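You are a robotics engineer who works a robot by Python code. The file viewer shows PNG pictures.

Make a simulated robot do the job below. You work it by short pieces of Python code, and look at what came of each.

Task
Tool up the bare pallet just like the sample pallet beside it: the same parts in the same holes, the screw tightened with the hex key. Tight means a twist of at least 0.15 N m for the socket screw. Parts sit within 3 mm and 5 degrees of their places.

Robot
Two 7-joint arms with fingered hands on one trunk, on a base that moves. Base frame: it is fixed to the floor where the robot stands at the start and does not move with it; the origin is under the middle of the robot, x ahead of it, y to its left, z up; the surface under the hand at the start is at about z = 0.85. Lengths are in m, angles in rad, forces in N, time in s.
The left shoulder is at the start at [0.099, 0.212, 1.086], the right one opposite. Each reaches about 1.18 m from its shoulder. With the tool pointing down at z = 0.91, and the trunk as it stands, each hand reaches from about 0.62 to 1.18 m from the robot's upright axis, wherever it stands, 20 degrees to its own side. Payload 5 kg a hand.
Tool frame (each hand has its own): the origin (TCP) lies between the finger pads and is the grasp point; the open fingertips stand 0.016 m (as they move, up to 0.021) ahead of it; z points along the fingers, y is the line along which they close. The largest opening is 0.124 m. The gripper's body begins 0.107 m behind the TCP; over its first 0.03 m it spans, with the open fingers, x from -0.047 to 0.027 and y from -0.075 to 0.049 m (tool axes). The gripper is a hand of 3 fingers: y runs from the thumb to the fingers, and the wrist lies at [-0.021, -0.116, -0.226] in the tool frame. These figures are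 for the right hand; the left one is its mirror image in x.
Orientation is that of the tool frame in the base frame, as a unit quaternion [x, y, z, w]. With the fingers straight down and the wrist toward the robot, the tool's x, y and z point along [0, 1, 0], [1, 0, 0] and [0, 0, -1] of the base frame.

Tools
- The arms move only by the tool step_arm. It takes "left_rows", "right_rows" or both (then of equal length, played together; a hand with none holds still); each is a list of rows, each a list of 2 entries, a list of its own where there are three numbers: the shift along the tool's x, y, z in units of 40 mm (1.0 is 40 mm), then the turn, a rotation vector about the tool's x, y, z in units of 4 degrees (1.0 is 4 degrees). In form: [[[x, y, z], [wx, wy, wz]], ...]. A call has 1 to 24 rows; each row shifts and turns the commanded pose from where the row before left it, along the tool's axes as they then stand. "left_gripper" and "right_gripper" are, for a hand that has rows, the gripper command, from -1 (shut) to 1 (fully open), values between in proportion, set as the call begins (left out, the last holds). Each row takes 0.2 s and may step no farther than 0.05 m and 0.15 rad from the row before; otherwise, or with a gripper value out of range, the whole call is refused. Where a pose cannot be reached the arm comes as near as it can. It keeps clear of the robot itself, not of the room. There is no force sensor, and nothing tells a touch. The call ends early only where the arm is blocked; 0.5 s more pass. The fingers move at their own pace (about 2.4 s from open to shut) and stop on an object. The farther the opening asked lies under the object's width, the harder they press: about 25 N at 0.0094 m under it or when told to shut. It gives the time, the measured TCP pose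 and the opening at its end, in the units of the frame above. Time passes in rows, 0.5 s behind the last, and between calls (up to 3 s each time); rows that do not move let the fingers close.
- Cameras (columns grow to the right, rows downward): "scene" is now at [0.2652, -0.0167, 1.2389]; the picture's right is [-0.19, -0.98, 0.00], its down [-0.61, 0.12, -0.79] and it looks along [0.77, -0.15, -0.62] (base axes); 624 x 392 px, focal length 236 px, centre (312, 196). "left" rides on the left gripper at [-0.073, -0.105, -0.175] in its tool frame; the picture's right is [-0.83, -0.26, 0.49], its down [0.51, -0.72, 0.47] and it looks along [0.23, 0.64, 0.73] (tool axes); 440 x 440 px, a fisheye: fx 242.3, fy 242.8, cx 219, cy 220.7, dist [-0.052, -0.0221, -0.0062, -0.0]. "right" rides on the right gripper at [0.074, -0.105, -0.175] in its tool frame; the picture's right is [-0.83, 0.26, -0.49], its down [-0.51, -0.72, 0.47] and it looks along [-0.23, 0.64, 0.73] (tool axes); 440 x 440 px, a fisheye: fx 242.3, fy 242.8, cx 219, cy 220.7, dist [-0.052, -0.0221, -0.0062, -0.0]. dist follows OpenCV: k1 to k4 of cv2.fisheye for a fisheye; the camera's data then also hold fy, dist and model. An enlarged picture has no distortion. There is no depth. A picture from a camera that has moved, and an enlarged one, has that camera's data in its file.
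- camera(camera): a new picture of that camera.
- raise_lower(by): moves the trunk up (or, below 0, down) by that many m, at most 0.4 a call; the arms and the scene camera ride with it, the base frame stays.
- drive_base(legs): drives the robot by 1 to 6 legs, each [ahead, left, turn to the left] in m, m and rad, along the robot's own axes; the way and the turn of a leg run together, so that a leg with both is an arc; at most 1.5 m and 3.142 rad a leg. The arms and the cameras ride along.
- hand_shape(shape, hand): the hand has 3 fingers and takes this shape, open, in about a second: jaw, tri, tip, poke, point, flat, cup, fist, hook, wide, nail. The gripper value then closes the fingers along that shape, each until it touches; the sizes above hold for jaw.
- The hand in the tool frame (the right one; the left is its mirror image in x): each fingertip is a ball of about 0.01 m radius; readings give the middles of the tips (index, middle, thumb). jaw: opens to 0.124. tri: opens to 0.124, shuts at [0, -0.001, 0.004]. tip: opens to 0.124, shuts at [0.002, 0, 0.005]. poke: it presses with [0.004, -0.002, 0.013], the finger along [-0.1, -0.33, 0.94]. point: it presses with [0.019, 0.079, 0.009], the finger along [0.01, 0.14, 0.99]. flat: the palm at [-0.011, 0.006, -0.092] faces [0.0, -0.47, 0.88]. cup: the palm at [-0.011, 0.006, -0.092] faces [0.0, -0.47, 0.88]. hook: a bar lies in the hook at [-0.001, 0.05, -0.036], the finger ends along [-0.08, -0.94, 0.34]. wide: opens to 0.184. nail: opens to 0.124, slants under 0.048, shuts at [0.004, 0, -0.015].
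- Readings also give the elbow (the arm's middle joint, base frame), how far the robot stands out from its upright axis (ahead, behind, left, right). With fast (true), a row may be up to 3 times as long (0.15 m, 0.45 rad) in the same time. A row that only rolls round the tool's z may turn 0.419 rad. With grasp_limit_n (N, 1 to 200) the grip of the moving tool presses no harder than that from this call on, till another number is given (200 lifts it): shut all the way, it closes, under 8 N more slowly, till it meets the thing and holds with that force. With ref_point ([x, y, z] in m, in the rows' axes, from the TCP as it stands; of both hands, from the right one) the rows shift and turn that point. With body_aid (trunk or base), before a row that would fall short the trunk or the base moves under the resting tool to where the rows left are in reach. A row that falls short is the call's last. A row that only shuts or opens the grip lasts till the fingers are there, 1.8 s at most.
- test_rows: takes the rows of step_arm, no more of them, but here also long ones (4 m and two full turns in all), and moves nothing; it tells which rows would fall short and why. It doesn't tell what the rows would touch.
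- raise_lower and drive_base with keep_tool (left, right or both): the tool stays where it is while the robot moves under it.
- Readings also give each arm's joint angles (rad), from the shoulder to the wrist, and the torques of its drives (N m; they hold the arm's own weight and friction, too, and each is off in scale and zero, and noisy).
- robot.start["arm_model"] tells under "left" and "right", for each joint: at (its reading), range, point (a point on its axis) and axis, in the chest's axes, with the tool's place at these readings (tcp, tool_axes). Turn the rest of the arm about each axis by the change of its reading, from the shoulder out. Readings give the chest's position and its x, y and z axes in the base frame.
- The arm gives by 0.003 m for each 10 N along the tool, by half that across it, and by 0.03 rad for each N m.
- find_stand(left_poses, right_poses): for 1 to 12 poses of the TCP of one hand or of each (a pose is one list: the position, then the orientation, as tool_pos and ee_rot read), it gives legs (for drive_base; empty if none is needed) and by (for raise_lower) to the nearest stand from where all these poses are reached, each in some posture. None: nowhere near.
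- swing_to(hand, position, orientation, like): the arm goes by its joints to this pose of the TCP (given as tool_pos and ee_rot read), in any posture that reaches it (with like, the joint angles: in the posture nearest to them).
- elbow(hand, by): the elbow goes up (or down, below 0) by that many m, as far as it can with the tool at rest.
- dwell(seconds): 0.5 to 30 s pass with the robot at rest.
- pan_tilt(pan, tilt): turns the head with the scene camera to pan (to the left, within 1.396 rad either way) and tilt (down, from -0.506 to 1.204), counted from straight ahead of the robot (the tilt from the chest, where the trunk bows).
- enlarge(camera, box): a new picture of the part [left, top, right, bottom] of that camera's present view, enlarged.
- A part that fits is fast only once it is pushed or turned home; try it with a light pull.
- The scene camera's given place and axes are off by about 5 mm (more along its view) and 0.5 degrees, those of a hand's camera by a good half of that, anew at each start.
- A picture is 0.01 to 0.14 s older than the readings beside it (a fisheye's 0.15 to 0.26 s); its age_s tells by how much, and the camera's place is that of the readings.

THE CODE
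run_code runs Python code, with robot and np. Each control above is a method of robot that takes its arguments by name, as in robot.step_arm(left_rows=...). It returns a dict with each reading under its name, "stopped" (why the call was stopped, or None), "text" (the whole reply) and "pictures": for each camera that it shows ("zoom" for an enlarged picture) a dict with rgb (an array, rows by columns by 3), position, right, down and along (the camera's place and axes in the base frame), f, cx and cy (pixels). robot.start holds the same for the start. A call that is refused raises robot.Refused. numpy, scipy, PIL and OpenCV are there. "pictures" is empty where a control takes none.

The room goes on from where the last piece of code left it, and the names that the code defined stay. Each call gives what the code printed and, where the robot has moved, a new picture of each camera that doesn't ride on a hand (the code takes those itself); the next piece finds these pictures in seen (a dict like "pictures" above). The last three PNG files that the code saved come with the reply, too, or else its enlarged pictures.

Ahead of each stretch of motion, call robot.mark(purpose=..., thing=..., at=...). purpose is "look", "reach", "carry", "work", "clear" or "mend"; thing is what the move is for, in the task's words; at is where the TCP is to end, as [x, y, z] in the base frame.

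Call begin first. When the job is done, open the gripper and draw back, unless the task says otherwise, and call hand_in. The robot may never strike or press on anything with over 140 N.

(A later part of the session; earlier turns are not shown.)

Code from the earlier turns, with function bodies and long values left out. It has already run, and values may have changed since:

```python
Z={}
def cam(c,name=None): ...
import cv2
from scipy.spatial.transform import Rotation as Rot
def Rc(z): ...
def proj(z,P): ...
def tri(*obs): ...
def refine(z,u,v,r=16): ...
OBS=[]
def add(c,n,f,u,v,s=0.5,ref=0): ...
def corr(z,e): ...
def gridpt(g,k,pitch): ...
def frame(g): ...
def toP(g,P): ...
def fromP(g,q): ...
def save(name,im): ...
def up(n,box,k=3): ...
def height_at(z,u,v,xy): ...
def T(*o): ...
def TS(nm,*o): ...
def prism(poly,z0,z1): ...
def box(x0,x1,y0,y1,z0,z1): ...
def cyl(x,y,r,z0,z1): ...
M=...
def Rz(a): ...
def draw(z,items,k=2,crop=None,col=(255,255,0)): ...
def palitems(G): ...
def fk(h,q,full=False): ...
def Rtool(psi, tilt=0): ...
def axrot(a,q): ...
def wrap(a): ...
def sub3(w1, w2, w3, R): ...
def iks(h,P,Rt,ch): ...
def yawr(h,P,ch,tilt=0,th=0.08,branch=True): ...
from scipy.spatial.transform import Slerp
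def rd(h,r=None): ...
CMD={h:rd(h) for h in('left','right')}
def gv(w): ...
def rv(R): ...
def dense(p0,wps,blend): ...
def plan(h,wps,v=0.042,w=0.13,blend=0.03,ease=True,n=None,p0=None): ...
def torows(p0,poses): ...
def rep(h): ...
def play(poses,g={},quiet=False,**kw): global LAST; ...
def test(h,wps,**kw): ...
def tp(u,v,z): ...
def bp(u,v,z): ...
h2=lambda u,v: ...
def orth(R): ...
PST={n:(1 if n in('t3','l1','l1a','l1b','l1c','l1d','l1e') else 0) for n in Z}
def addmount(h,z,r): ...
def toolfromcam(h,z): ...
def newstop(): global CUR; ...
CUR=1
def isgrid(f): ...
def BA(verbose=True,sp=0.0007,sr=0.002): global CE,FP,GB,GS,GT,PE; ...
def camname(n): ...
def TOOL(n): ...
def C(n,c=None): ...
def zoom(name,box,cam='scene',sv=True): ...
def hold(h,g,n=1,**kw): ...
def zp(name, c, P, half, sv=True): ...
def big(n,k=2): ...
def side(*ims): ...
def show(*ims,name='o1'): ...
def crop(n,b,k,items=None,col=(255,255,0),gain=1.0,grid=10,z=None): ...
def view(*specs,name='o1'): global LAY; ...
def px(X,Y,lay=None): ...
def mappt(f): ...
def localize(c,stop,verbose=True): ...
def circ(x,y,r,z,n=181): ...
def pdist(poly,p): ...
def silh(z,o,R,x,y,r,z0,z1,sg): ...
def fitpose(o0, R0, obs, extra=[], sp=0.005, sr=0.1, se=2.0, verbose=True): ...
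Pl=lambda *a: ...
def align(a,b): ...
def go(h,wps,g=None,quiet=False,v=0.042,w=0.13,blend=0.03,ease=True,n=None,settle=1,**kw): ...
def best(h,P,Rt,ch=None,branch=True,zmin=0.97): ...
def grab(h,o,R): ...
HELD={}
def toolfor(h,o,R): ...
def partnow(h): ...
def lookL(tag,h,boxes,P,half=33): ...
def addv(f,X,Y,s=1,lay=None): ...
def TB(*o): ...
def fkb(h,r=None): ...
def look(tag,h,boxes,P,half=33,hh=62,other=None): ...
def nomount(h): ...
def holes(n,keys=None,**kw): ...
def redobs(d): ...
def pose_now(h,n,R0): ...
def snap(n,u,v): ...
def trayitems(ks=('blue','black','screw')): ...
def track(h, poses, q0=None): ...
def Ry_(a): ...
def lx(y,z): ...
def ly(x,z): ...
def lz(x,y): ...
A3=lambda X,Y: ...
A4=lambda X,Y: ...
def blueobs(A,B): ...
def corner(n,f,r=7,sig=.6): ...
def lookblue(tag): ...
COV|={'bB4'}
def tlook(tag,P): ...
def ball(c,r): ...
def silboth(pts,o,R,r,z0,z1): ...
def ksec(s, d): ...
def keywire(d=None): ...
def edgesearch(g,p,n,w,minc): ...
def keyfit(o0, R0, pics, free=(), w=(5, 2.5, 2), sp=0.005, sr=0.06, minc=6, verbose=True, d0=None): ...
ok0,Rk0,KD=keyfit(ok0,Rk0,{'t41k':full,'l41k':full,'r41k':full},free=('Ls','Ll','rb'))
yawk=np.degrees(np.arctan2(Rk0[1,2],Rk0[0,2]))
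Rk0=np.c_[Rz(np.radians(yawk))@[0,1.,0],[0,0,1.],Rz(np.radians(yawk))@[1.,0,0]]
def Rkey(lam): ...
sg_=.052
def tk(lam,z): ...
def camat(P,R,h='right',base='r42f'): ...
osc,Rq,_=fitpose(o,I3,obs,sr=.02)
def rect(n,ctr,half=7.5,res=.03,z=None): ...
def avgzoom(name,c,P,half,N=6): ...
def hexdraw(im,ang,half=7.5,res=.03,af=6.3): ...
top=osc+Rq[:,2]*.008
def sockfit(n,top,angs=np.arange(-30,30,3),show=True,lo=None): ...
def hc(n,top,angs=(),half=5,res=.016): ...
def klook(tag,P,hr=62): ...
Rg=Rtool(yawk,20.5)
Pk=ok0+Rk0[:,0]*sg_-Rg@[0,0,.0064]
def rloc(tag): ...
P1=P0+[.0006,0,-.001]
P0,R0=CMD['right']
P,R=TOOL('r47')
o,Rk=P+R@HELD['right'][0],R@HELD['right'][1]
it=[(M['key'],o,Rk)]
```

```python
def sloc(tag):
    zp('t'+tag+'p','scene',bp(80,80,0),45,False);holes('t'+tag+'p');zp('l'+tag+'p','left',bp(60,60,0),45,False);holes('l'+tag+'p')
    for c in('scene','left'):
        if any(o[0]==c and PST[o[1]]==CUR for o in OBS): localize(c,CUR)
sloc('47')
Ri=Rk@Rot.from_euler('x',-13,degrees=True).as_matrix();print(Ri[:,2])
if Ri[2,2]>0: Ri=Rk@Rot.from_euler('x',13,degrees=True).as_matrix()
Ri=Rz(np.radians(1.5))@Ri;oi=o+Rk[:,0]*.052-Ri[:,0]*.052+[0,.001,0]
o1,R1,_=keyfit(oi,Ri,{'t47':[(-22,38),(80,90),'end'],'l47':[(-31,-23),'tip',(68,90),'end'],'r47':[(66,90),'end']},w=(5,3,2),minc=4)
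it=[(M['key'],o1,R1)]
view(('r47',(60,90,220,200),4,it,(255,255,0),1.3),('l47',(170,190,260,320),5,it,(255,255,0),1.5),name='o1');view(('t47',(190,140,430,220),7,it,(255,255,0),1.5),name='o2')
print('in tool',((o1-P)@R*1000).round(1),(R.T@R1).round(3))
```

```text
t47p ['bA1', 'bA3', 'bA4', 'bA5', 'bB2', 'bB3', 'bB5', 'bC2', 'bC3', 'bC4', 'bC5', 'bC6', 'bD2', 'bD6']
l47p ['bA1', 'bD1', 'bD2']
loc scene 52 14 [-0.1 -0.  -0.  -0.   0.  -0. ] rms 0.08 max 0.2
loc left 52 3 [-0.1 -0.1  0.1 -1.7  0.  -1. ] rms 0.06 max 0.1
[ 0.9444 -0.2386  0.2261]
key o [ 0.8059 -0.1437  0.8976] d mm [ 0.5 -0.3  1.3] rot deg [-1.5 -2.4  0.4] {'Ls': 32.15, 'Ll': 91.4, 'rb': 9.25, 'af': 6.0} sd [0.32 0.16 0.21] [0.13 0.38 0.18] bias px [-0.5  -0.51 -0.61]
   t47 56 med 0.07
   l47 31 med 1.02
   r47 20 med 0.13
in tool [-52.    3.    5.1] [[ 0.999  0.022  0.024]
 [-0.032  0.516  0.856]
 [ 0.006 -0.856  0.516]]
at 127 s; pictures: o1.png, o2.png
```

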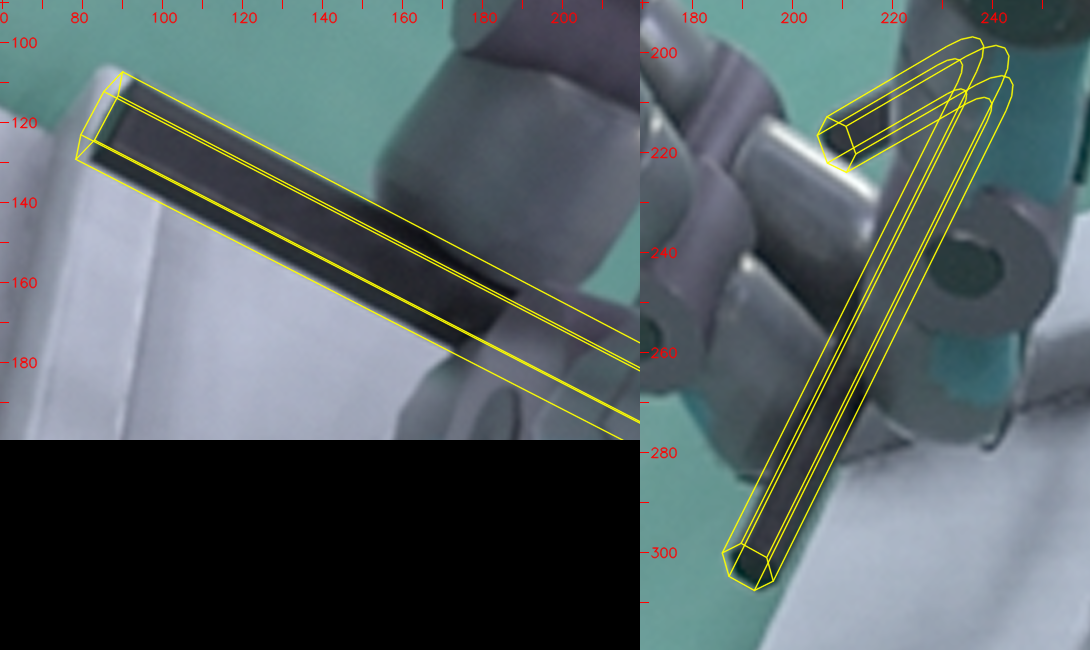

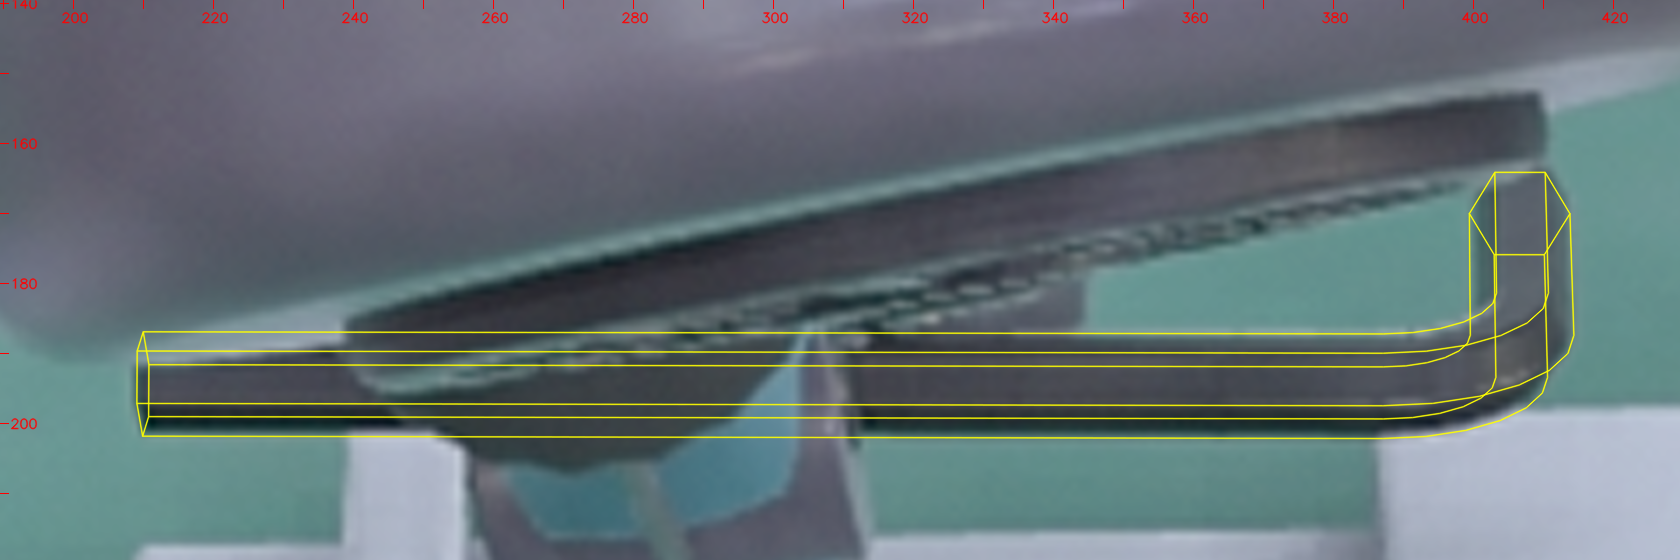

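```python
CMD['right']=TOOL('r47');grab('right',o1,R1)
ztop=24.84;Ls=KD['Ls'];lam0=1.5
def keyat(lam,ztip,du=0,dv=0): return toolfor('right',bp(80+du,120+dv,ztip+Ls),Rkey(lam))
Ph,Rh_=keyat(lam0,ztop+6)
P0,R0=CMD['right'];Rm=Slerp([0,1],Rot.from_matrix([R0,Rh_]))([.25,.85]).as_matrix()
wps=[(P0+[-.015,-.04,.05],Rm[0]),(Ph+[.005,.02,.04],Rm[1]),(Ph+[0,0,.012],Rh_),(Ph,Rh_)]
ps=plan('right',wps,v=.036,blend=.025);tr=track('right',ps)
HP=np.array([[10,10,15],[-15,37,-36],[10,37,-36],[0,-26,-22],[0,42,-90],[74,-105,-175]])/1000
for (P_,R_),t in zip(ps,tr):
    ok_,Rk_=P_+R_@HELD['right'][0],R_@HELD['right'][1]
    print(P_,'tip',(toP(GB,ok_+Rk_[:,2]*.032)*1000).round(),'end z',round((ok_+Rk_[:,0]*.091)[2],3),'hand zmin',(P_+HP@R_.T)[:,2].min().round(3),t[0],t[1])
test('right',wps,v=.036,blend=.025)
```

```text
[ 0.8119 -0.0974  0.908 ] tip [-75. 261.  18.] end z 0.904 hand zmin 0.897 [ 2.44  0.67 -1.86  2.03 -2.44  1.46 -1.36] 0.42
[ 0.8079 -0.108   0.9212] tip [-64. 253.  26.] end z 0.919 hand zmin 0.91 [ 2.48  0.69 -1.86  2.01 -2.32  1.45 -1.33] 0.48
[ 0.8039 -0.1187  0.9345] tip [-53. 245.  34.] end z 0.934 hand zmin 0.923 [ 2.52  0.71 -1.85  1.99 -2.19  1.44 -1.29] 0.44
[ 0.7993 -0.1304  0.9455] tip [-41. 235.  40.] end z 0.946 hand zmin 0.933 [ 2.55  0.73 -1.85  1.97 -2.08  1.43 -1.27] 0.41
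[ 0.7933 -0.1443  0.9533] tip [-29. 225.  43.] end z 0.955 hand zmin 0.94 [ 2.58  0.76 -1.85  1.94 -1.97  1.42 -1.25] 0.39
[ 0.7862 -0.1601  0.9577] tip [-15. 213.  44.] end z 0.961 hand zmin 0.944 [ 2.6   0.8  -1.85  1.93 -1.87  1.42 -1.23] 0.37
[ 0.7789 -0.1762  0.9614] tip [ -1. 201.  45.] end z 0.965 hand zmin 0.947 [ 2.61  0.84 -1.85  1.91 -1.77  1.41 -1.21] 0.36
[ 0.7716 -0.1924  0.9651] tip [ 12. 189.  46.] end z 0.969 hand zmin 0.95 [ 2.62  0.88 -1.85  1.89 -1.68  1.41 -1.19] 0.35
[ 0.7642 -0.2086  0.9687] tip [ 25. 177.  48.] end z 0.973 hand zmin 0.954 [ 2.63  0.92 -1.85  1.87 -1.59  1.41 -1.18] 0.34
[ 0.7569 -0.2247  0.9724] tip [ 37. 166.  51.] end z 0.976 hand zmin 0.957 [ 2.63  0.95 -1.85  1.84 -1.5   1.42 -1.16] 0.34
[ 0.7496 -0.2409  0.9761] tip [ 48. 155.  54.] end z 0.979 hand zmin 0.96 [ 2.63  0.99 -1.85  1.82 -1.42  1.43 -1.15] 0.33
[ 0.7422 -0.257   0.9798] tip [ 60. 144.  58.] end z 0.982 hand zmin 0.964 [ 2.63  1.03 -1.85  1.8  -1.34  1.44 -1.13] 0.34
[ 0.7361 -0.2713  0.9809] tip [ 68. 135.  61.] end z 0.981 hand zmin 0.965 [ 2.62  1.07 -1.84  1.77 -1.26  1.45 -1.1 ] 0.35
[ 0.7313 -0.284   0.9757] tip [ 75. 127.  57.] end z 0.975 hand zmin 0.959 [ 2.59  1.1  -1.83  1.75 -1.19  1.45 -1.08] 0.38
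[ 0.729  -0.2928  0.9642] tip [ 78. 122.  49.] end z 0.961 hand zmin 0.948 [ 2.53  1.13 -1.79  1.73 -1.14  1.45 -1.04] 0.44
[ 0.7277 -0.2977  0.9548] tip [ 79. 120.  41.] end z 0.951 hand zmin 0.938 [ 2.49  1.15 -1.76  1.72 -1.11  1.44 -1.02] 0.48
[ 0.7276 -0.2984  0.9446] tip [ 80. 120.  31.] end z 0.941 hand zmin 0.928 [ 2.46  1.16 -1.75  1.72 -1.12  1.43 -1.03] 0.51
every row is in reach
right fingertips at the last pose, as now bent (base frame): [[0.737, -0.299, 0.933], [0.713, -0.301, 0.932], [0.729, -0.29, 0.952]]
at 127 s; pictures: scene
```

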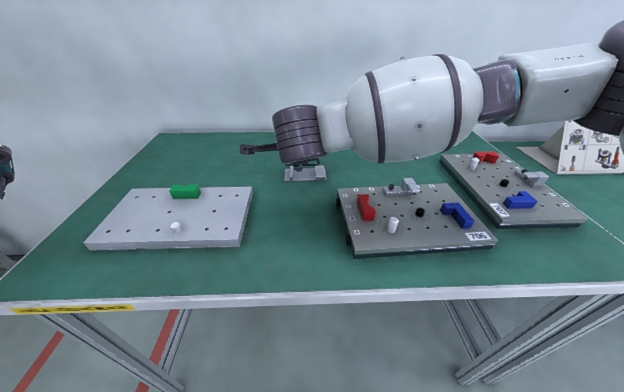

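```python
robot.mark(purpose='carry',thing='hex key',at=Ph.tolist())
ps=ps[:-1]+[(Ph+[0,0,.003],Rh_),(Ph,Rh_)];ps+=[ps[-1]]*3
play({'right':ps});newstop()
def wlook(tag,P=None):
    P=bp(80,135,38) if P is None else P
    zp('t'+tag,'scene',P,33,False);zp('l'+tag,'left',P,37,False);cam('right','r'+tag+'f');PST['r'+tag+'f']=CUR
    zoom('r'+tag,(150,200,274,324),'right',False)
    holes('t'+tag);holes('l'+tag);sloc(tag)
wlook('48')
o,Rk=partnow('right');it=[(M['key'],o,Rk)]
view(('t48',(220,40,480,270),4,it,(255,255,0),1.3),('l48',(100,140,300,340),4,it,(255,255,0),1.3),name='o1')
view(('r48f',(0,0,440,440),2,it),('r48',(0,0,440,440),2,it),name='o2')
```

```text
right t 131.4 pos [ 0.7288 -0.2987  0.9451] err mm [ 1.2 -0.3  0.5] rot err deg [0.33 0.21 0.24] w 0.0037 stop None
  tips [[0.01, 0.0096, 0.0051], [-0.0151, 0.0113, 0.0039], [0.0008, -0.01, 0.0036]] q [2.316, 1.155, -1.588, 1.709, -1.166, 1.475, -1.019] tau [32.18, -2.97, 18.5, 0.52, 0.56, -0.37, -0.11] elb [0.3218, -0.6359, 1.1225] chest [0.0821, 0.0017, 1.1055]
t48 ['bC2', 'bC3', 'bC4', 'bC5', 'bD2', 'bD6']
l48 ['bA1', 'bA4', 'bA5', 'bB3', 'bC3', 'bC4', 'bD1', 'bD2']
t48p ['bA1', 'bA3', 'bA4', 'bA5', 'bB2', 'bB3', 'bB5', 'bC2', 'bC3', 'bC4', 'bC5', 'bC6', 'bD2', 'bD6']
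l48p ['bA1', 'bA5', 'bB3', 'bD1', 'bD2']
loc scene 53 20 [-0.1 -0.   0.   0.  -0.  -0. ] rms 0.13 max 0.3
loc left 53 13 [-0.2 -0.1  0.2 -1.7 -0.1 -0.8] rms 0.26 max 0.6
at 131 s; pictures: scene, r48f.png, o1.png, o2.png
```

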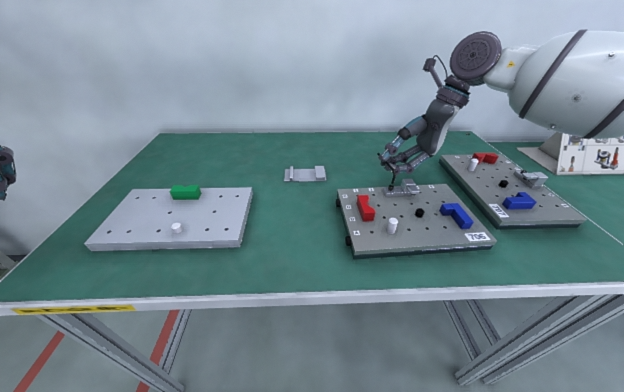

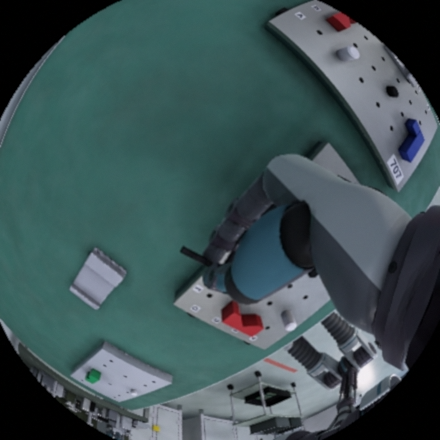

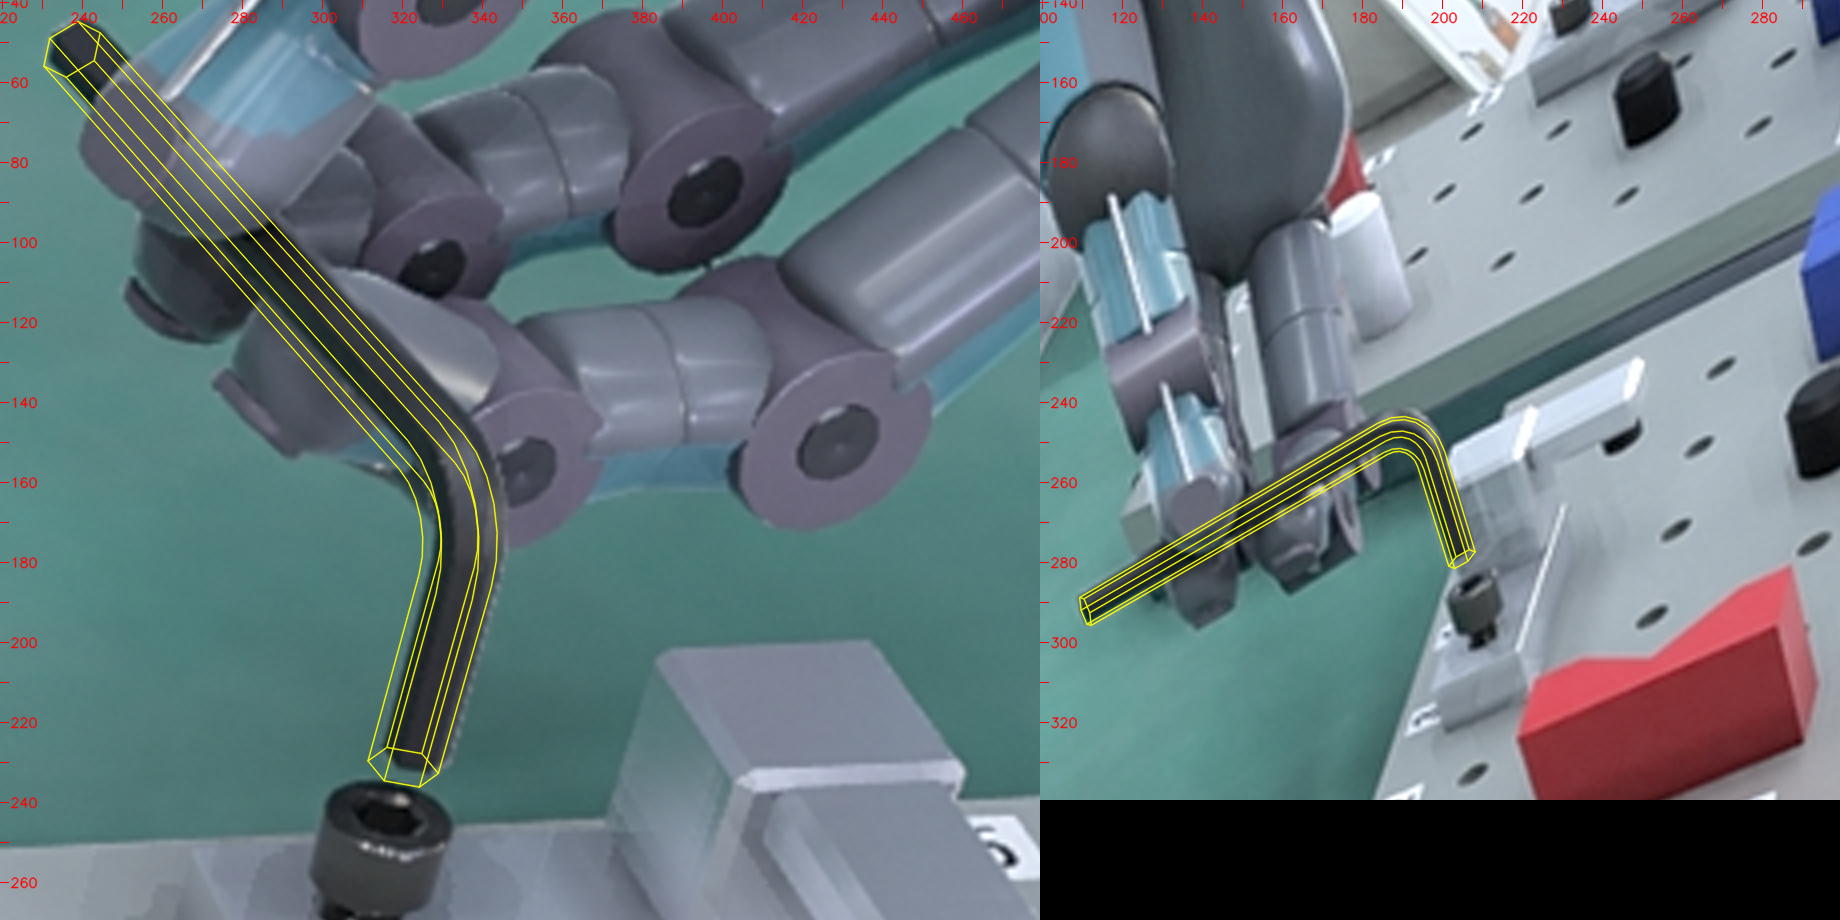

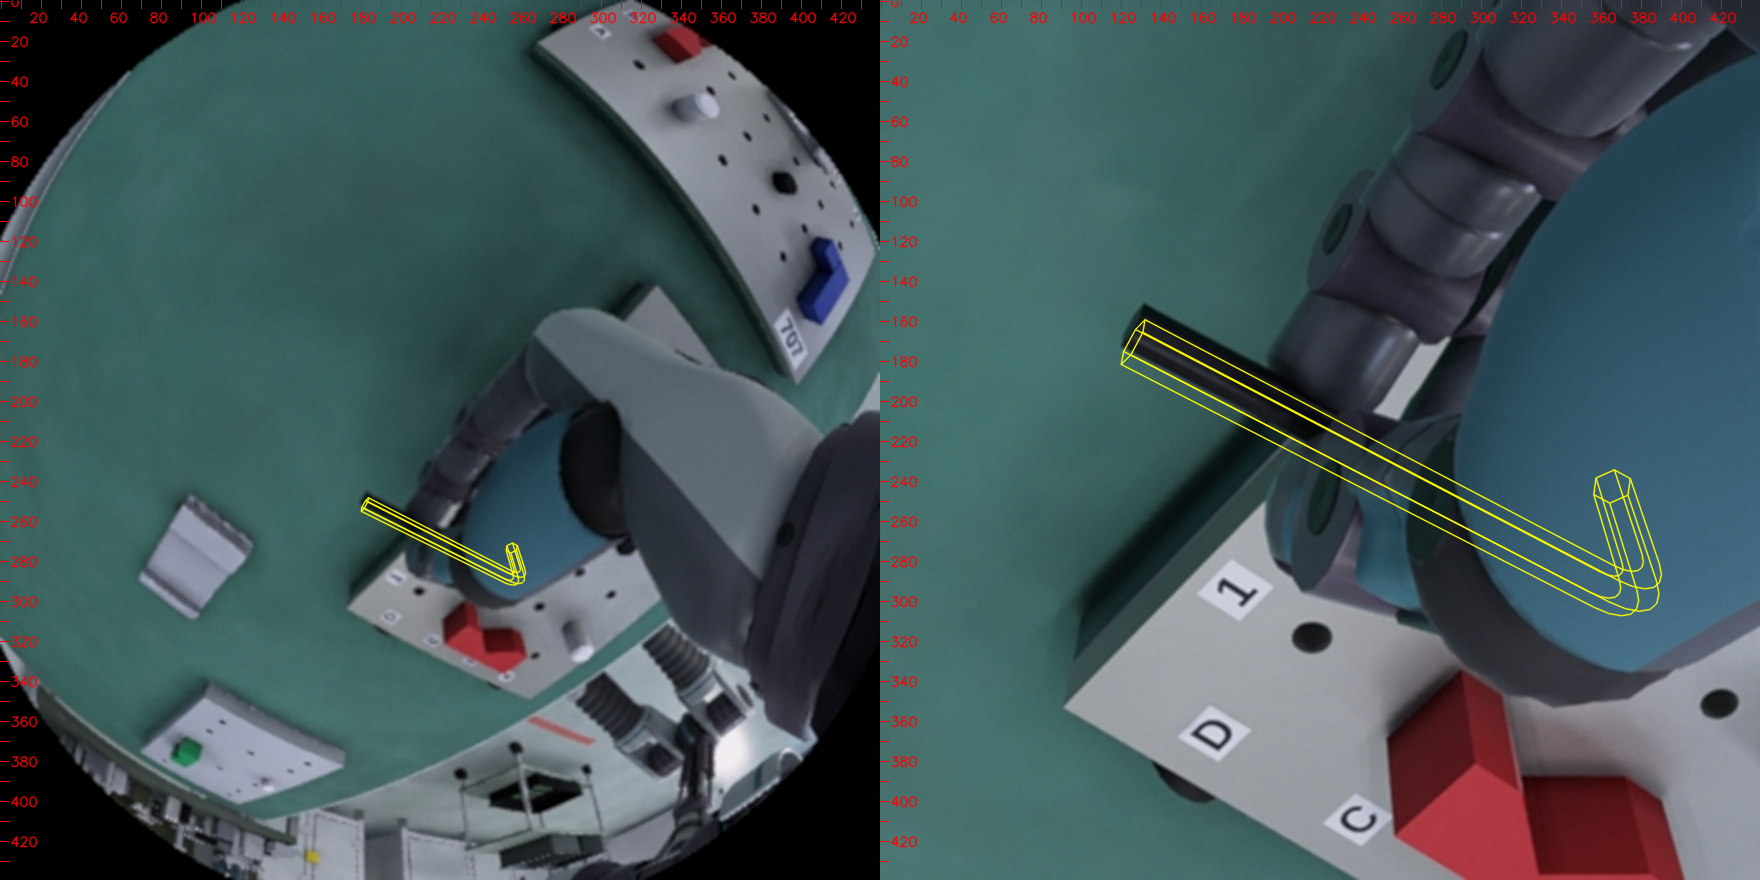

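```python
SK=['s'+r+str(c) for r in'ABCD' for c in range(1,7) if 'b'+r+str(c) not in COV]
def rloc2(tag):
    n='r'+tag;holes(n);zoom(n+'a',(220,260,340,370),'right',False);holes(n+'a');zoom(n+'b',(290,10,430,150),'right',False);holes(n+'b',keys=SK)
    localize('right',CUR);P,R=TOOL(n);print('tool vs cmd',((P-CMD['right'][0])*1000).round(1),np.degrees(rv(R@CMD['right'][1].T)).round(2));return P,R
P,R=rloc2('48')
o,Rk=P+R@HELD['right'][0],R@HELD['right'][1]
def kfit(tag,o,Rk,tip=True,smin=-31,**kw):
    t=['tip'] if tip else []
    o1,R1,_=keyfit(o,Rk,{'t'+tag:[(smin,-12),(-9,35),(78,90),'end']+t,'l'+tag:[(smin,22),(74,90),'end']+t,'r'+tag:[(70,90),'end']},minc=3,**kw)
    kinfo(o1,R1);return o1,R1
def kinfo(o1,R1):
    print('tip',(toP(GB,o1+R1[:,2]*Ls/1000)*1000).round(2),'corner',(toP(GB,o1)*1000).round(2),'lam',np.degrees(np.arctan2(R1[1,0],R1[0,0])).round(2),'lever slope',np.degrees(np.arcsin(R1[2,0])).round(2),'roll',np.degrees(np.arcsin(R1[2,1])).round(2))
o1,R1=kfit('48',o,Rk,w=(4,2.5,1.5))
it=[(M['key'],o1,R1),(M['screw'],osc,np.eye(3))]
view(('t48',(290,140,360,280),7,it,(255,255,0),1.5),('t48',(290,140,360,280),7,None,(255,255,0),1.5),('l48',(170,230,225,310),12,it,(255,255,0),1.5),name='o1')
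```

```text
r48 ['bB2', 'bD1']
r48a ['bA1', 'bA3', 'bB2', 'bB3']
r48b ['sA1', 'sA3', 'sA4', 'sA5', 'sB2', 'sB3', 'sB5', 'sC2', 'sC3', 'sC4', 'sC5', 'sC6', 'sD2', 'sD5', 'sD6']
loc right 53 21 [-1.2  1.8  0.6 -1.1  5.5 -0.3] rms 0.22 max 0.7
tool vs cmd [ 0.8 -0.1  0. ] [0.2  0.41 0.19]
key o [ 0.6758 -0.2966  0.9424] d mm [-0.4 -0.7  1.4] rot deg [-0.   0.5  0.1] {'Ls': 32.15, 'Ll': 91.4, 'rb': 9.25, 'af': 6.0} sd [0.06 0.12 0.13] [0.3  0.11 0.09] bias px [-0.54 -0.18 -0.65]
   t48 61 med 0.16
   l48 58 med 0.1
   r48 21 med 0.08
tip [ 80.79 119.93  32.61] corner [ 80.84 120.45  64.75] lam 1.76 lever slope -0.9 roll -0.22
at 131 s; pictures: o1.png
```

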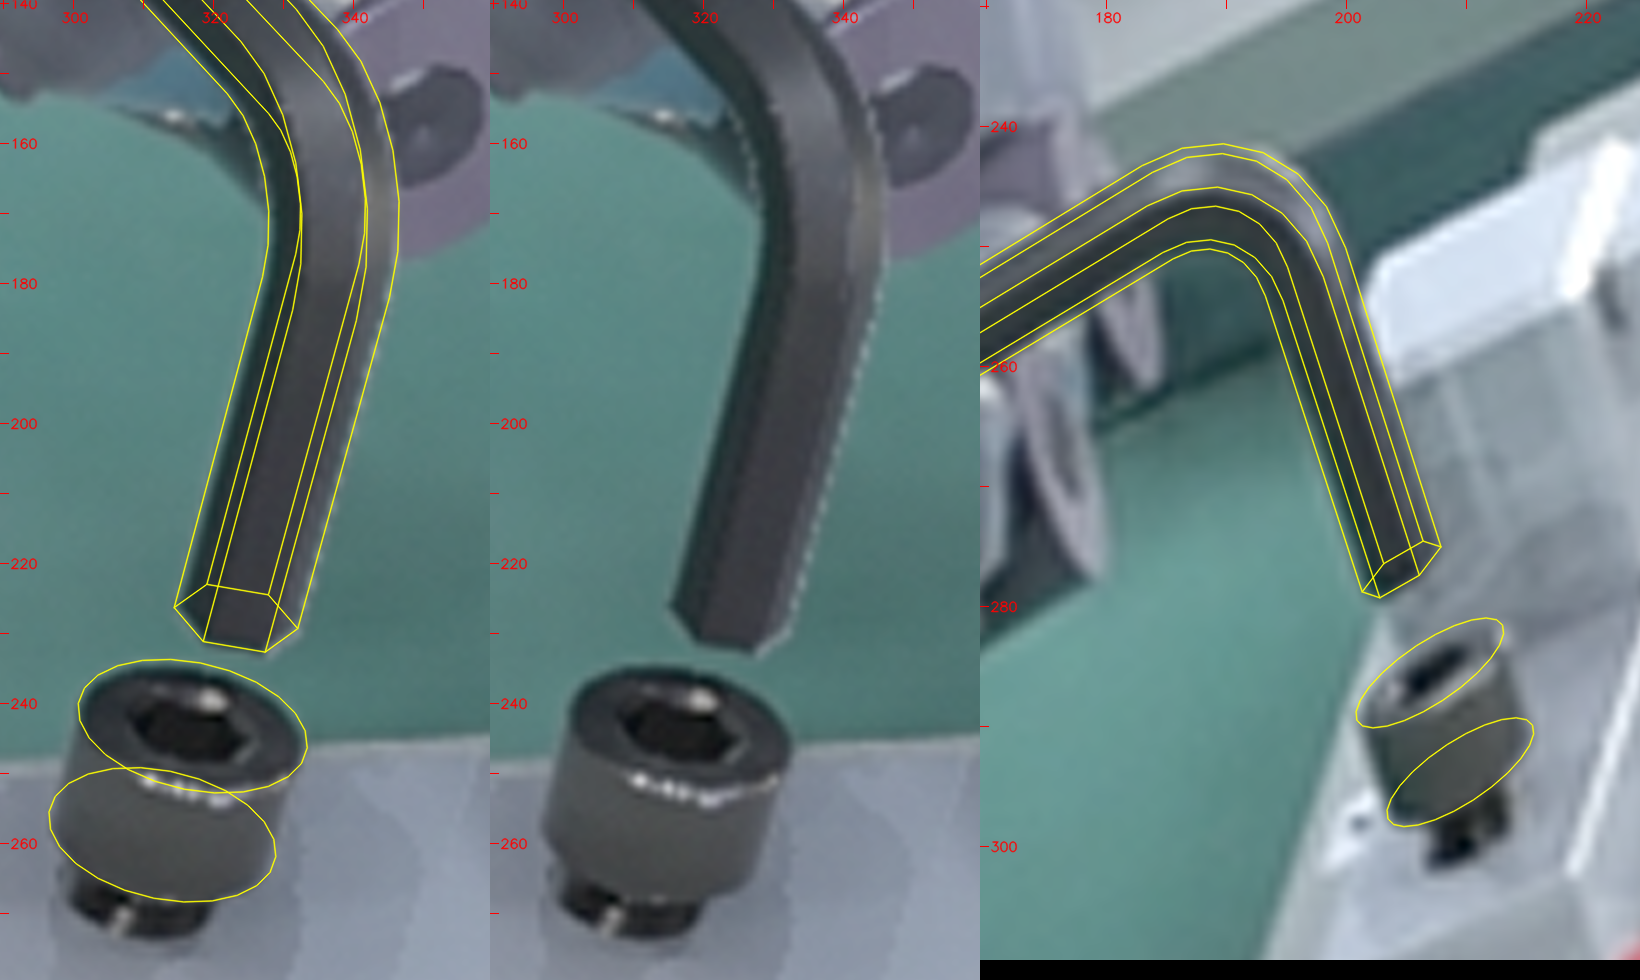

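```python
avgzoom('t48m','scene',bp(80,120,22),33);im1=hc('t48m',top)
CMD['right']=TOOL('r48');grab('right',o1,R1)
w=keyat(lam0,ztop+1.3)
robot.mark(purpose='carry',thing='hex key',at=w[0].tolist())
go('right',[w],n=3,ease=False,settle=3)
wlook('49');P,R=rloc2('49')
o1,R1=kfit('49',P+R@HELD['right'][0],R@HELD['right'][1],tip=False,smin=-26,w=(3,2,1.5))
it=[(M['key'],o1,R1),(M['screw'],osc,np.eye(3))]
save('o2',im1)
view(('t49',(290,190,350,280),10,it,(255,255,0),1.5),('t49',(290,190,350,280),10,None,(255,255,0),1.5),('l49',(180,250,225,310),15,it,(255,255,0),1.5),name='o1')
```

```text
right t 132.7 pos [ 0.729  -0.2987  0.9384] err mm [ 1.1 -0.9 -0.6] rot err deg [ 0.07 -0.35 -0.15] w 0.0037 stop None
  tips [[0.01, 0.0096, 0.0051], [-0.0151, 0.0113, 0.0039], [0.0008, -0.01, 0.0036]] q [2.307, 1.164, -1.588, 1.728, -1.185, 1.45, -1.009] tau [32.1, -2.2, 17.71, 0.16, 0.58, -0.46, -0.06] elb [0.3186, -0.6378, 1.1206] chest [0.0822, 0.0017, 1.1054]
t49 ['bC2', 'bC3', 'bC4', 'bC5', 'bD2', 'bD6']
l49 ['bA1', 'bA4', 'bA5', 'bB3', 'bC3', 'bC4', 'bC5', 'bD1', 'bD2']
t49p ['bA1', 'bA3', 'bA4', 'bA5', 'bB2', 'bB3', 'bB5', 'bC2', 'bC3', 'bC4', 'bC5', 'bC6', 'bD2', 'bD6']
l49p ['bA1', 'bB3', 'bD1']
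loc scene 54 20 [-0.  -0.   0.   0.  -0.1  0. ] rms 0.13 max 0.3
loc left 54 12 [-0.4 -0.2  0.2 -1.8  0.2 -1. ] rms 0.31 max 0.9
r49 ['bD1']
r49a ['bA1', 'bA3', 'bB2', 'bB3']
r49b ['sA1', 'sA3', 'sA4', 'sA5', 'sB2', 'sB3', 'sB5', 'sC2', 'sC3', 'sC4', 'sC5', 'sC6', 'sD2', 'sD5', 'sD6']
loc right 54 20 [-2.   0.4 -0.4 -0.2  3.8  1.1] rms 0.17 max 0.4
tool vs cmd [-0.3  0.4 -0. ] [-0.01 -0.13 -0.23]
key o [ 0.6752 -0.2947  0.936 ] d mm [0.  0.4 0.1] rot deg [-0.7  0.2 -0.2] {'Ls': 32.15, 'Ll': 91.4, 'rb': 9.25, 'af': 6.0} sd [0.08 0.15 0.17] [0.48 0.14 0.11] bias px [-0.59 -0.18 -0.64]
   t49 59 med 0.19
   l49 50 med 0.09
   r49 21 med 0.12
tip [ 79.39 119.66  26.12] corner [ 79.01 119.66  58.26] lam 1.03 lever slope -0.09 roll 0.68
at 133 s; pictures: scene, r49f.png, o2.png, o1.png
```

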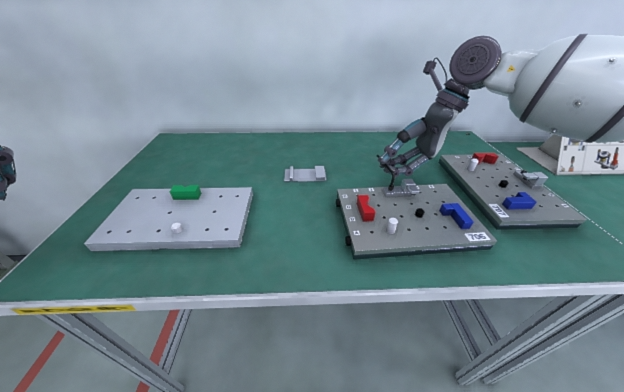

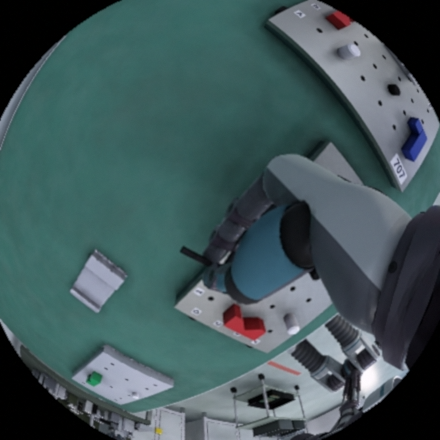

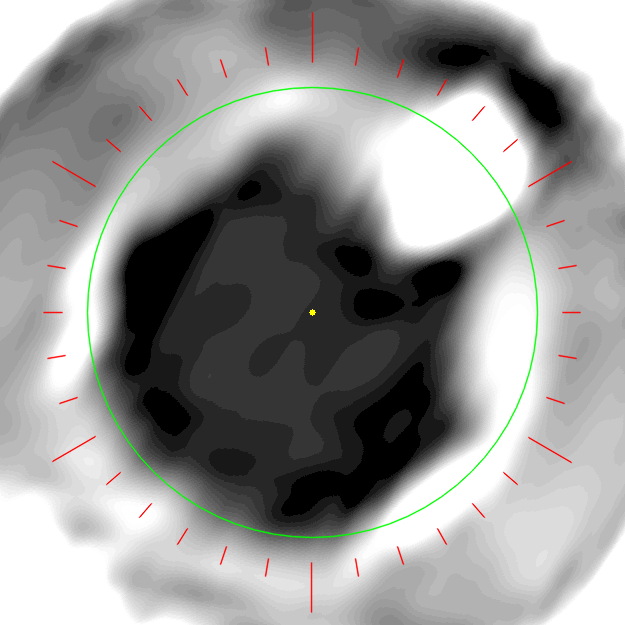

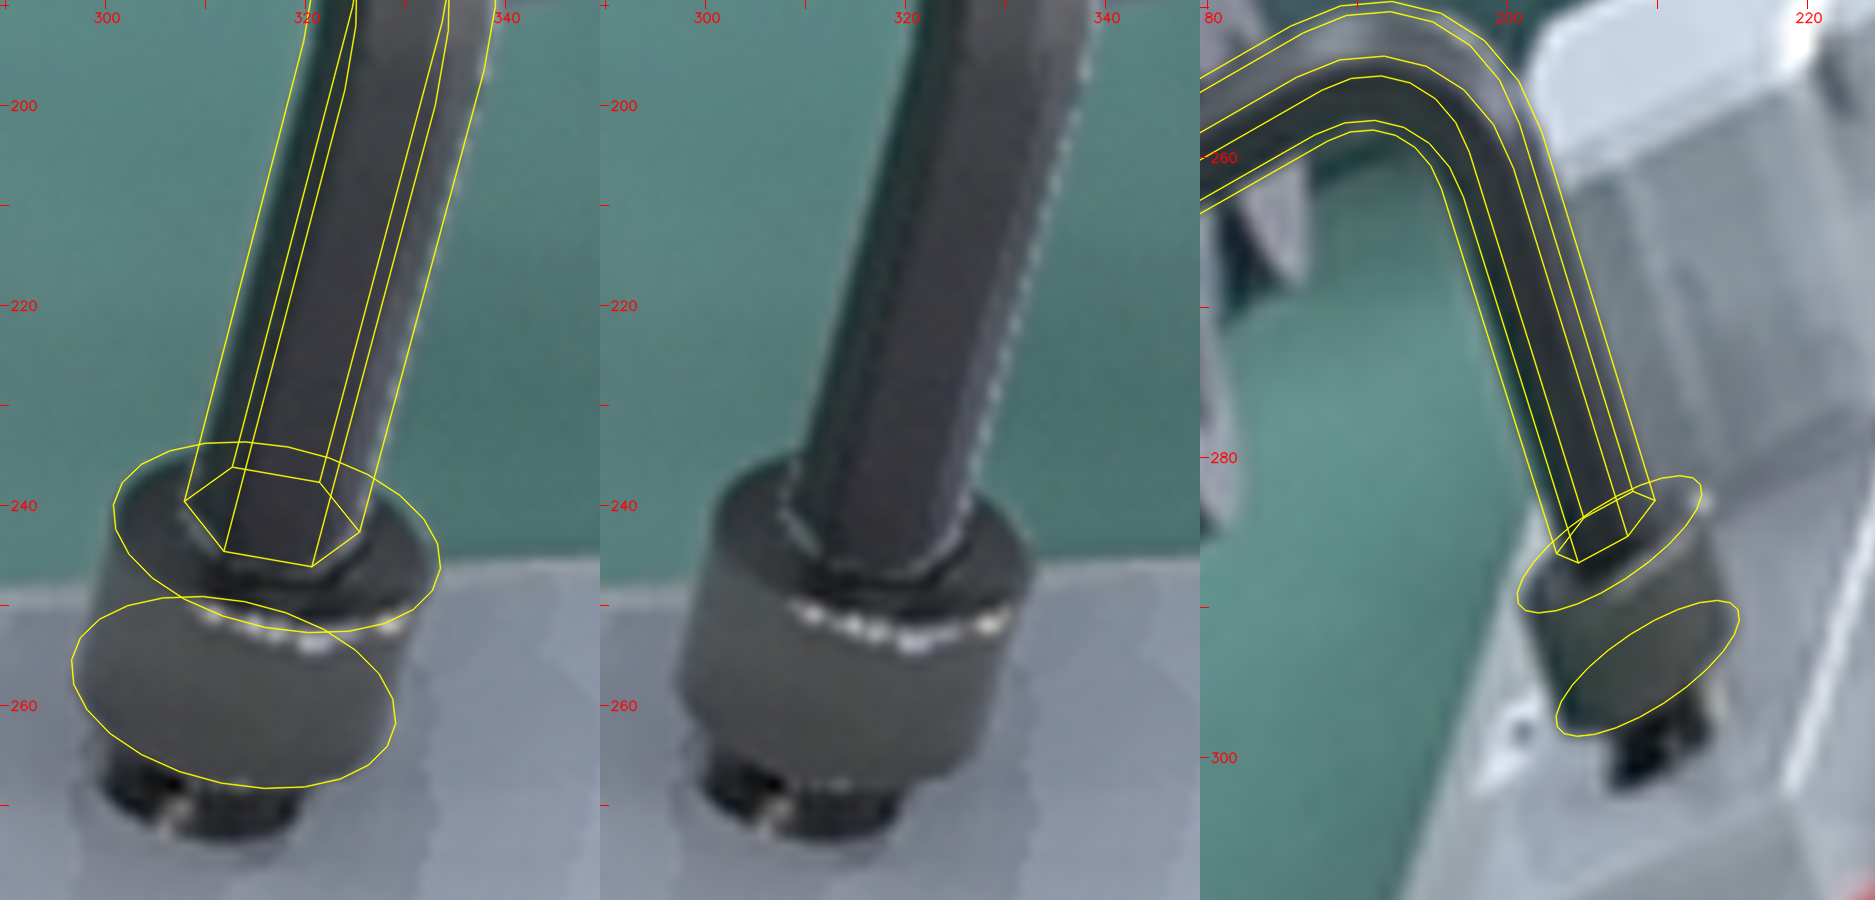

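```python
CMD['right']=TOOL('r49');grab('right',o1,R1)
Rkeep=R1.copy()
def keyat2(z_,du=0,dv=0,R_=None):
    R_=Rkeep if R_ is None else R_
    return toolfor('right',bp(80+du,120+dv,z_)-R_[:,2]*Ls/1000,R_)
ps=[keyat2(z_,-.1,-.05) for z_ in(25.6,24.6,23.4,22.2,21,20,20,20,20)]
robot.mark(purpose='work',thing='hex key',at=ps[-1][0].tolist())
play({'right':ps});newstop()
wlook('50');P,R=rloc2('50')
op,Rp=P+R@HELD['right'][0],R@HELD['right'][1];kinfo(op,Rp)
o1,R1=kfit('50',op,Rp,tip=False,smin=-20,w=(5,3,1.5))
it=[(M['key'],o1,R1),(M['screw'],osc,np.eye(3))]
view(('t50',(290,160,360,280),8,it,(255,255,0),1.5),('t50',(290,160,360,280),8,None,(255,255,0),1.5),('l50',(170,245,225,310),14,it,(255,255,0),1.5),name='o1')
```

```text
right t 134.6 pos [ 0.7285 -0.2986  0.9334] err mm [ 0.6 -0.7  0.5] rot err deg [ 0.08 -0.21 -0.18] w 0.0036 stop None
  tips [[0.01, 0.0096, 0.0051], [-0.0148, 0.0101, 0.004], [0.001, -0.0112, 0.0026]] q [2.3, 1.164, -1.588, 1.728, -1.189, 1.443, -1.012] tau [29.34, -2.58, 16.21, 1.19, 0.76, 0.26, -0.21] elb [0.3155, -0.6355, 1.1148] chest [0.0822, 0.0018, 1.1055]
t50 ['bC2', 'bC3', 'bC4', 'bC5', 'bD2', 'bD6']
l50 ['bA1', 'bA4', 'bA5', 'bB3', 'bC3', 'bC4', 'bC5', 'bC6', 'bD1', 'bD2']
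t50p ['bA1', 'bA3', 'bA4', 'bA5', 'bB2', 'bB3', 'bB5', 'bC2', 'bC3', 'bC4', 'bC5', 'bC6', 'bD2', 'bD6']
l50p ['bA1', 'bB3', 'bC3', 'bD1', 'bD2']
loc scene 55 20 [-0.1  0.   0.   0.1 -0.   0. ] rms 0.14 max 0.4
loc left 55 15 [-0.3 -0.2  0.2 -1.5  0.  -0.6] rms 0.23 max 0.6
r50 ['bD1']
r50a ['bA1', 'bA3', 'bB2', 'bB3']
r50b ['sA1', 'sA3', 'sA4', 'sA5', 'sB2', 'sB3', 'sB5', 'sC2', 'sC3', 'sC4', 'sC5', 'sC6', 'sD2', 'sD5', 'sD6']
loc right 55 20 [ 0.1  1.9 -0.4 -1.   2.4  0.8] rms 0.17 max 0.4
tool vs cmd [0.7 0.5 1. ] [ 0.01  0.02 -0.02]
tip [ 79.27 120.54  21.06] corner [ 78.89 120.56  53.2 ] lam 1.01 lever slope -0.11 roll 0.67
key o [ 0.6769 -0.2953  0.9347] d mm [ 0.8 -0.6  3.8] rot deg [-0.2  3.8  0.6] {'Ls': 32.15, 'Ll': 91.4, 'rb': 9.25, 'af': 6.0} sd [0.06 0.17 0.17] [0.7  0.13 0.11] bias px [-0.57 -0.15 -0.66]
   t50 47 med 0.14
   l50 44 med 0.08
   r50 21 med 0.07
tip [ 80.11 119.32  24.97] corner [ 79.36 121.41  57.04] lam 1.57 lever slope -3.87 roll 0.82
at 135 s; pictures: scene, r50f.png, o1.png
```

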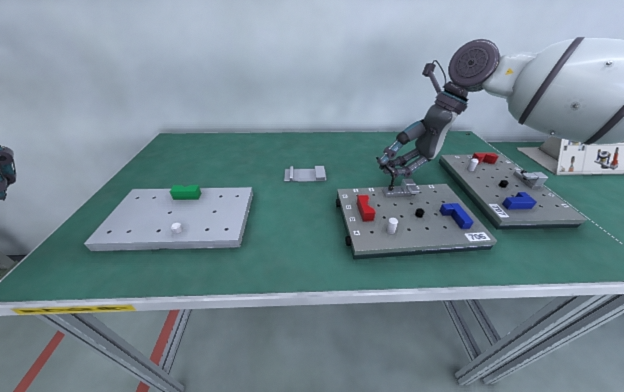

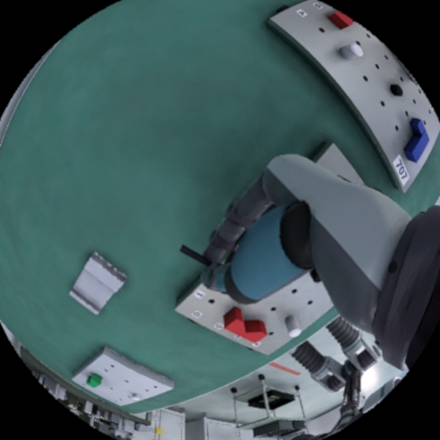

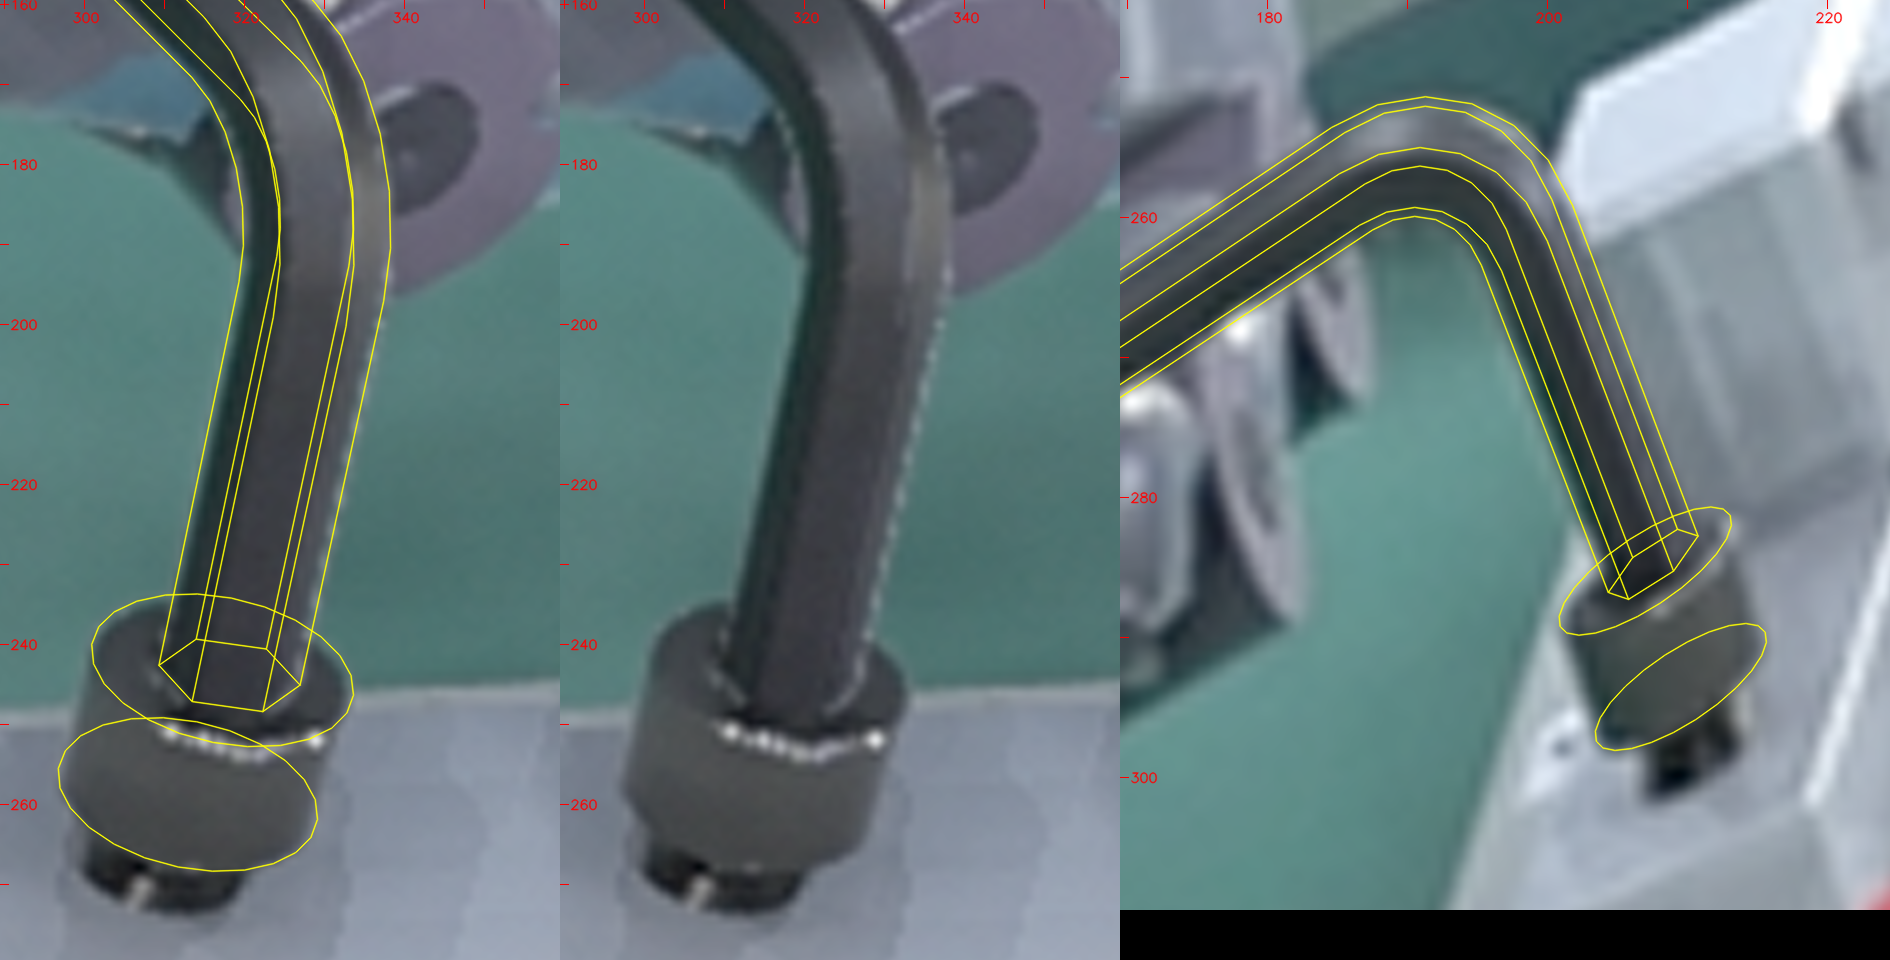

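```python
CMD['right']=TOOL('r50')
Rw=lambda a:Rz(np.radians(a))@Rkeep
ps=[keyat2(22.6,-.3,.6),keyat2(23.2,.1,.6),keyat2(23.2,.5,.3,Rw(2)),keyat2(23.1,0,0,Rw(-2)),keyat2(22.9,0,.2),keyat2(22.9,0,.2),keyat2(22.9,0,.2)]
play({'right':ps});newstop()
def kcheck(tag,oi=None,Ri=None,smin=-20):
    global o1,R1,op,Rp
    wlook(tag);P,R=rloc2(tag)
    op,Rp=P+R@HELD['right'][0],R@HELD['right'][1];kinfo(op,Rp)
    o1,R1=kfit(tag,op if oi is None else oi,Rp if Ri is None else Ri,tip=False,smin=smin,w=(5,3,1.5))
    it=[(M['key'],o1,R1),(M['screw'],osc,np.eye(3))]
    view(('t'+tag,(290,160,360,280),8,it,(255,255,0),1.5),('t'+tag,(290,160,360,280),8,None,(255,255,0),1.5),('l'+tag,(170,245,225,310),14,it,(255,255,0),1.5),name='o1')
import io,contextlib
_h=holes
def holes(n,keys=None,**kw):
    with contextlib.redirect_stdout(io.StringIO()): _h(n,keys,**kw)
kcheck('51')
```

```text
right t 136.1 pos [ 0.7284 -0.2977  0.9346] err mm [ 0.2  0.4 -1.2] rot err deg [ 0.02 -0.07  0.04] w 0.0036 stop None
  tips [[0.01, 0.0096, 0.0051], [-0.0153, 0.0114, 0.0037], [0.001, -0.0112, 0.0026]] q [2.295, 1.166, -1.581, 1.728, -1.189, 1.449, -1.012] tau [31.19, -2.23, 17.18, -0.19, 0.5, -0.38, -0.03] elb [0.3155, -0.6355, 1.1148] chest [0.0823, 0.0019, 1.1054]
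loc scene 56 20 [ 0.   0.  -0.   0.1  0.   0. ] rms 0.16 max 0.3
loc left 56 13 [-0.4 -0.2  0.2 -1.6  0.4 -1. ] rms 0.33 max 1.0
loc right 56 20 [-0.7  0.6 -0.  -1.2  3.   0.2] rms 0.17 max 0.3
tool vs cmd [-0.7 -0.1 -0.8] [-0.02  0.14  0.  ]
tip [ 80.19 119.47  22.23] corner [ 79.78 119.55  54.38] lam 1.04 lever slope -0.23 roll 0.7
key o [ 0.6753 -0.2954  0.9351] d mm [0.3 0.1 3. ] rot deg [0.4 3.2 0.1] {'Ls': 32.15, 'Ll': 91.4, 'rb': 9.25, 'af': 6.0} sd [0.07 0.17 0.19] [0.72 0.17 0.12] bias px [-0.61 -0.19 -0.6 ]
   t51 48 med 0.16
   l51 44 med 0.22
   r51 21 med 0.1
tip [ 80.09 117.97  25.28] corner [ 79.7  119.86  57.37] lam 1.15 lever slope -3.43 roll 0.27
at 136 s; pictures: scene, r51f.png, o1.png
```

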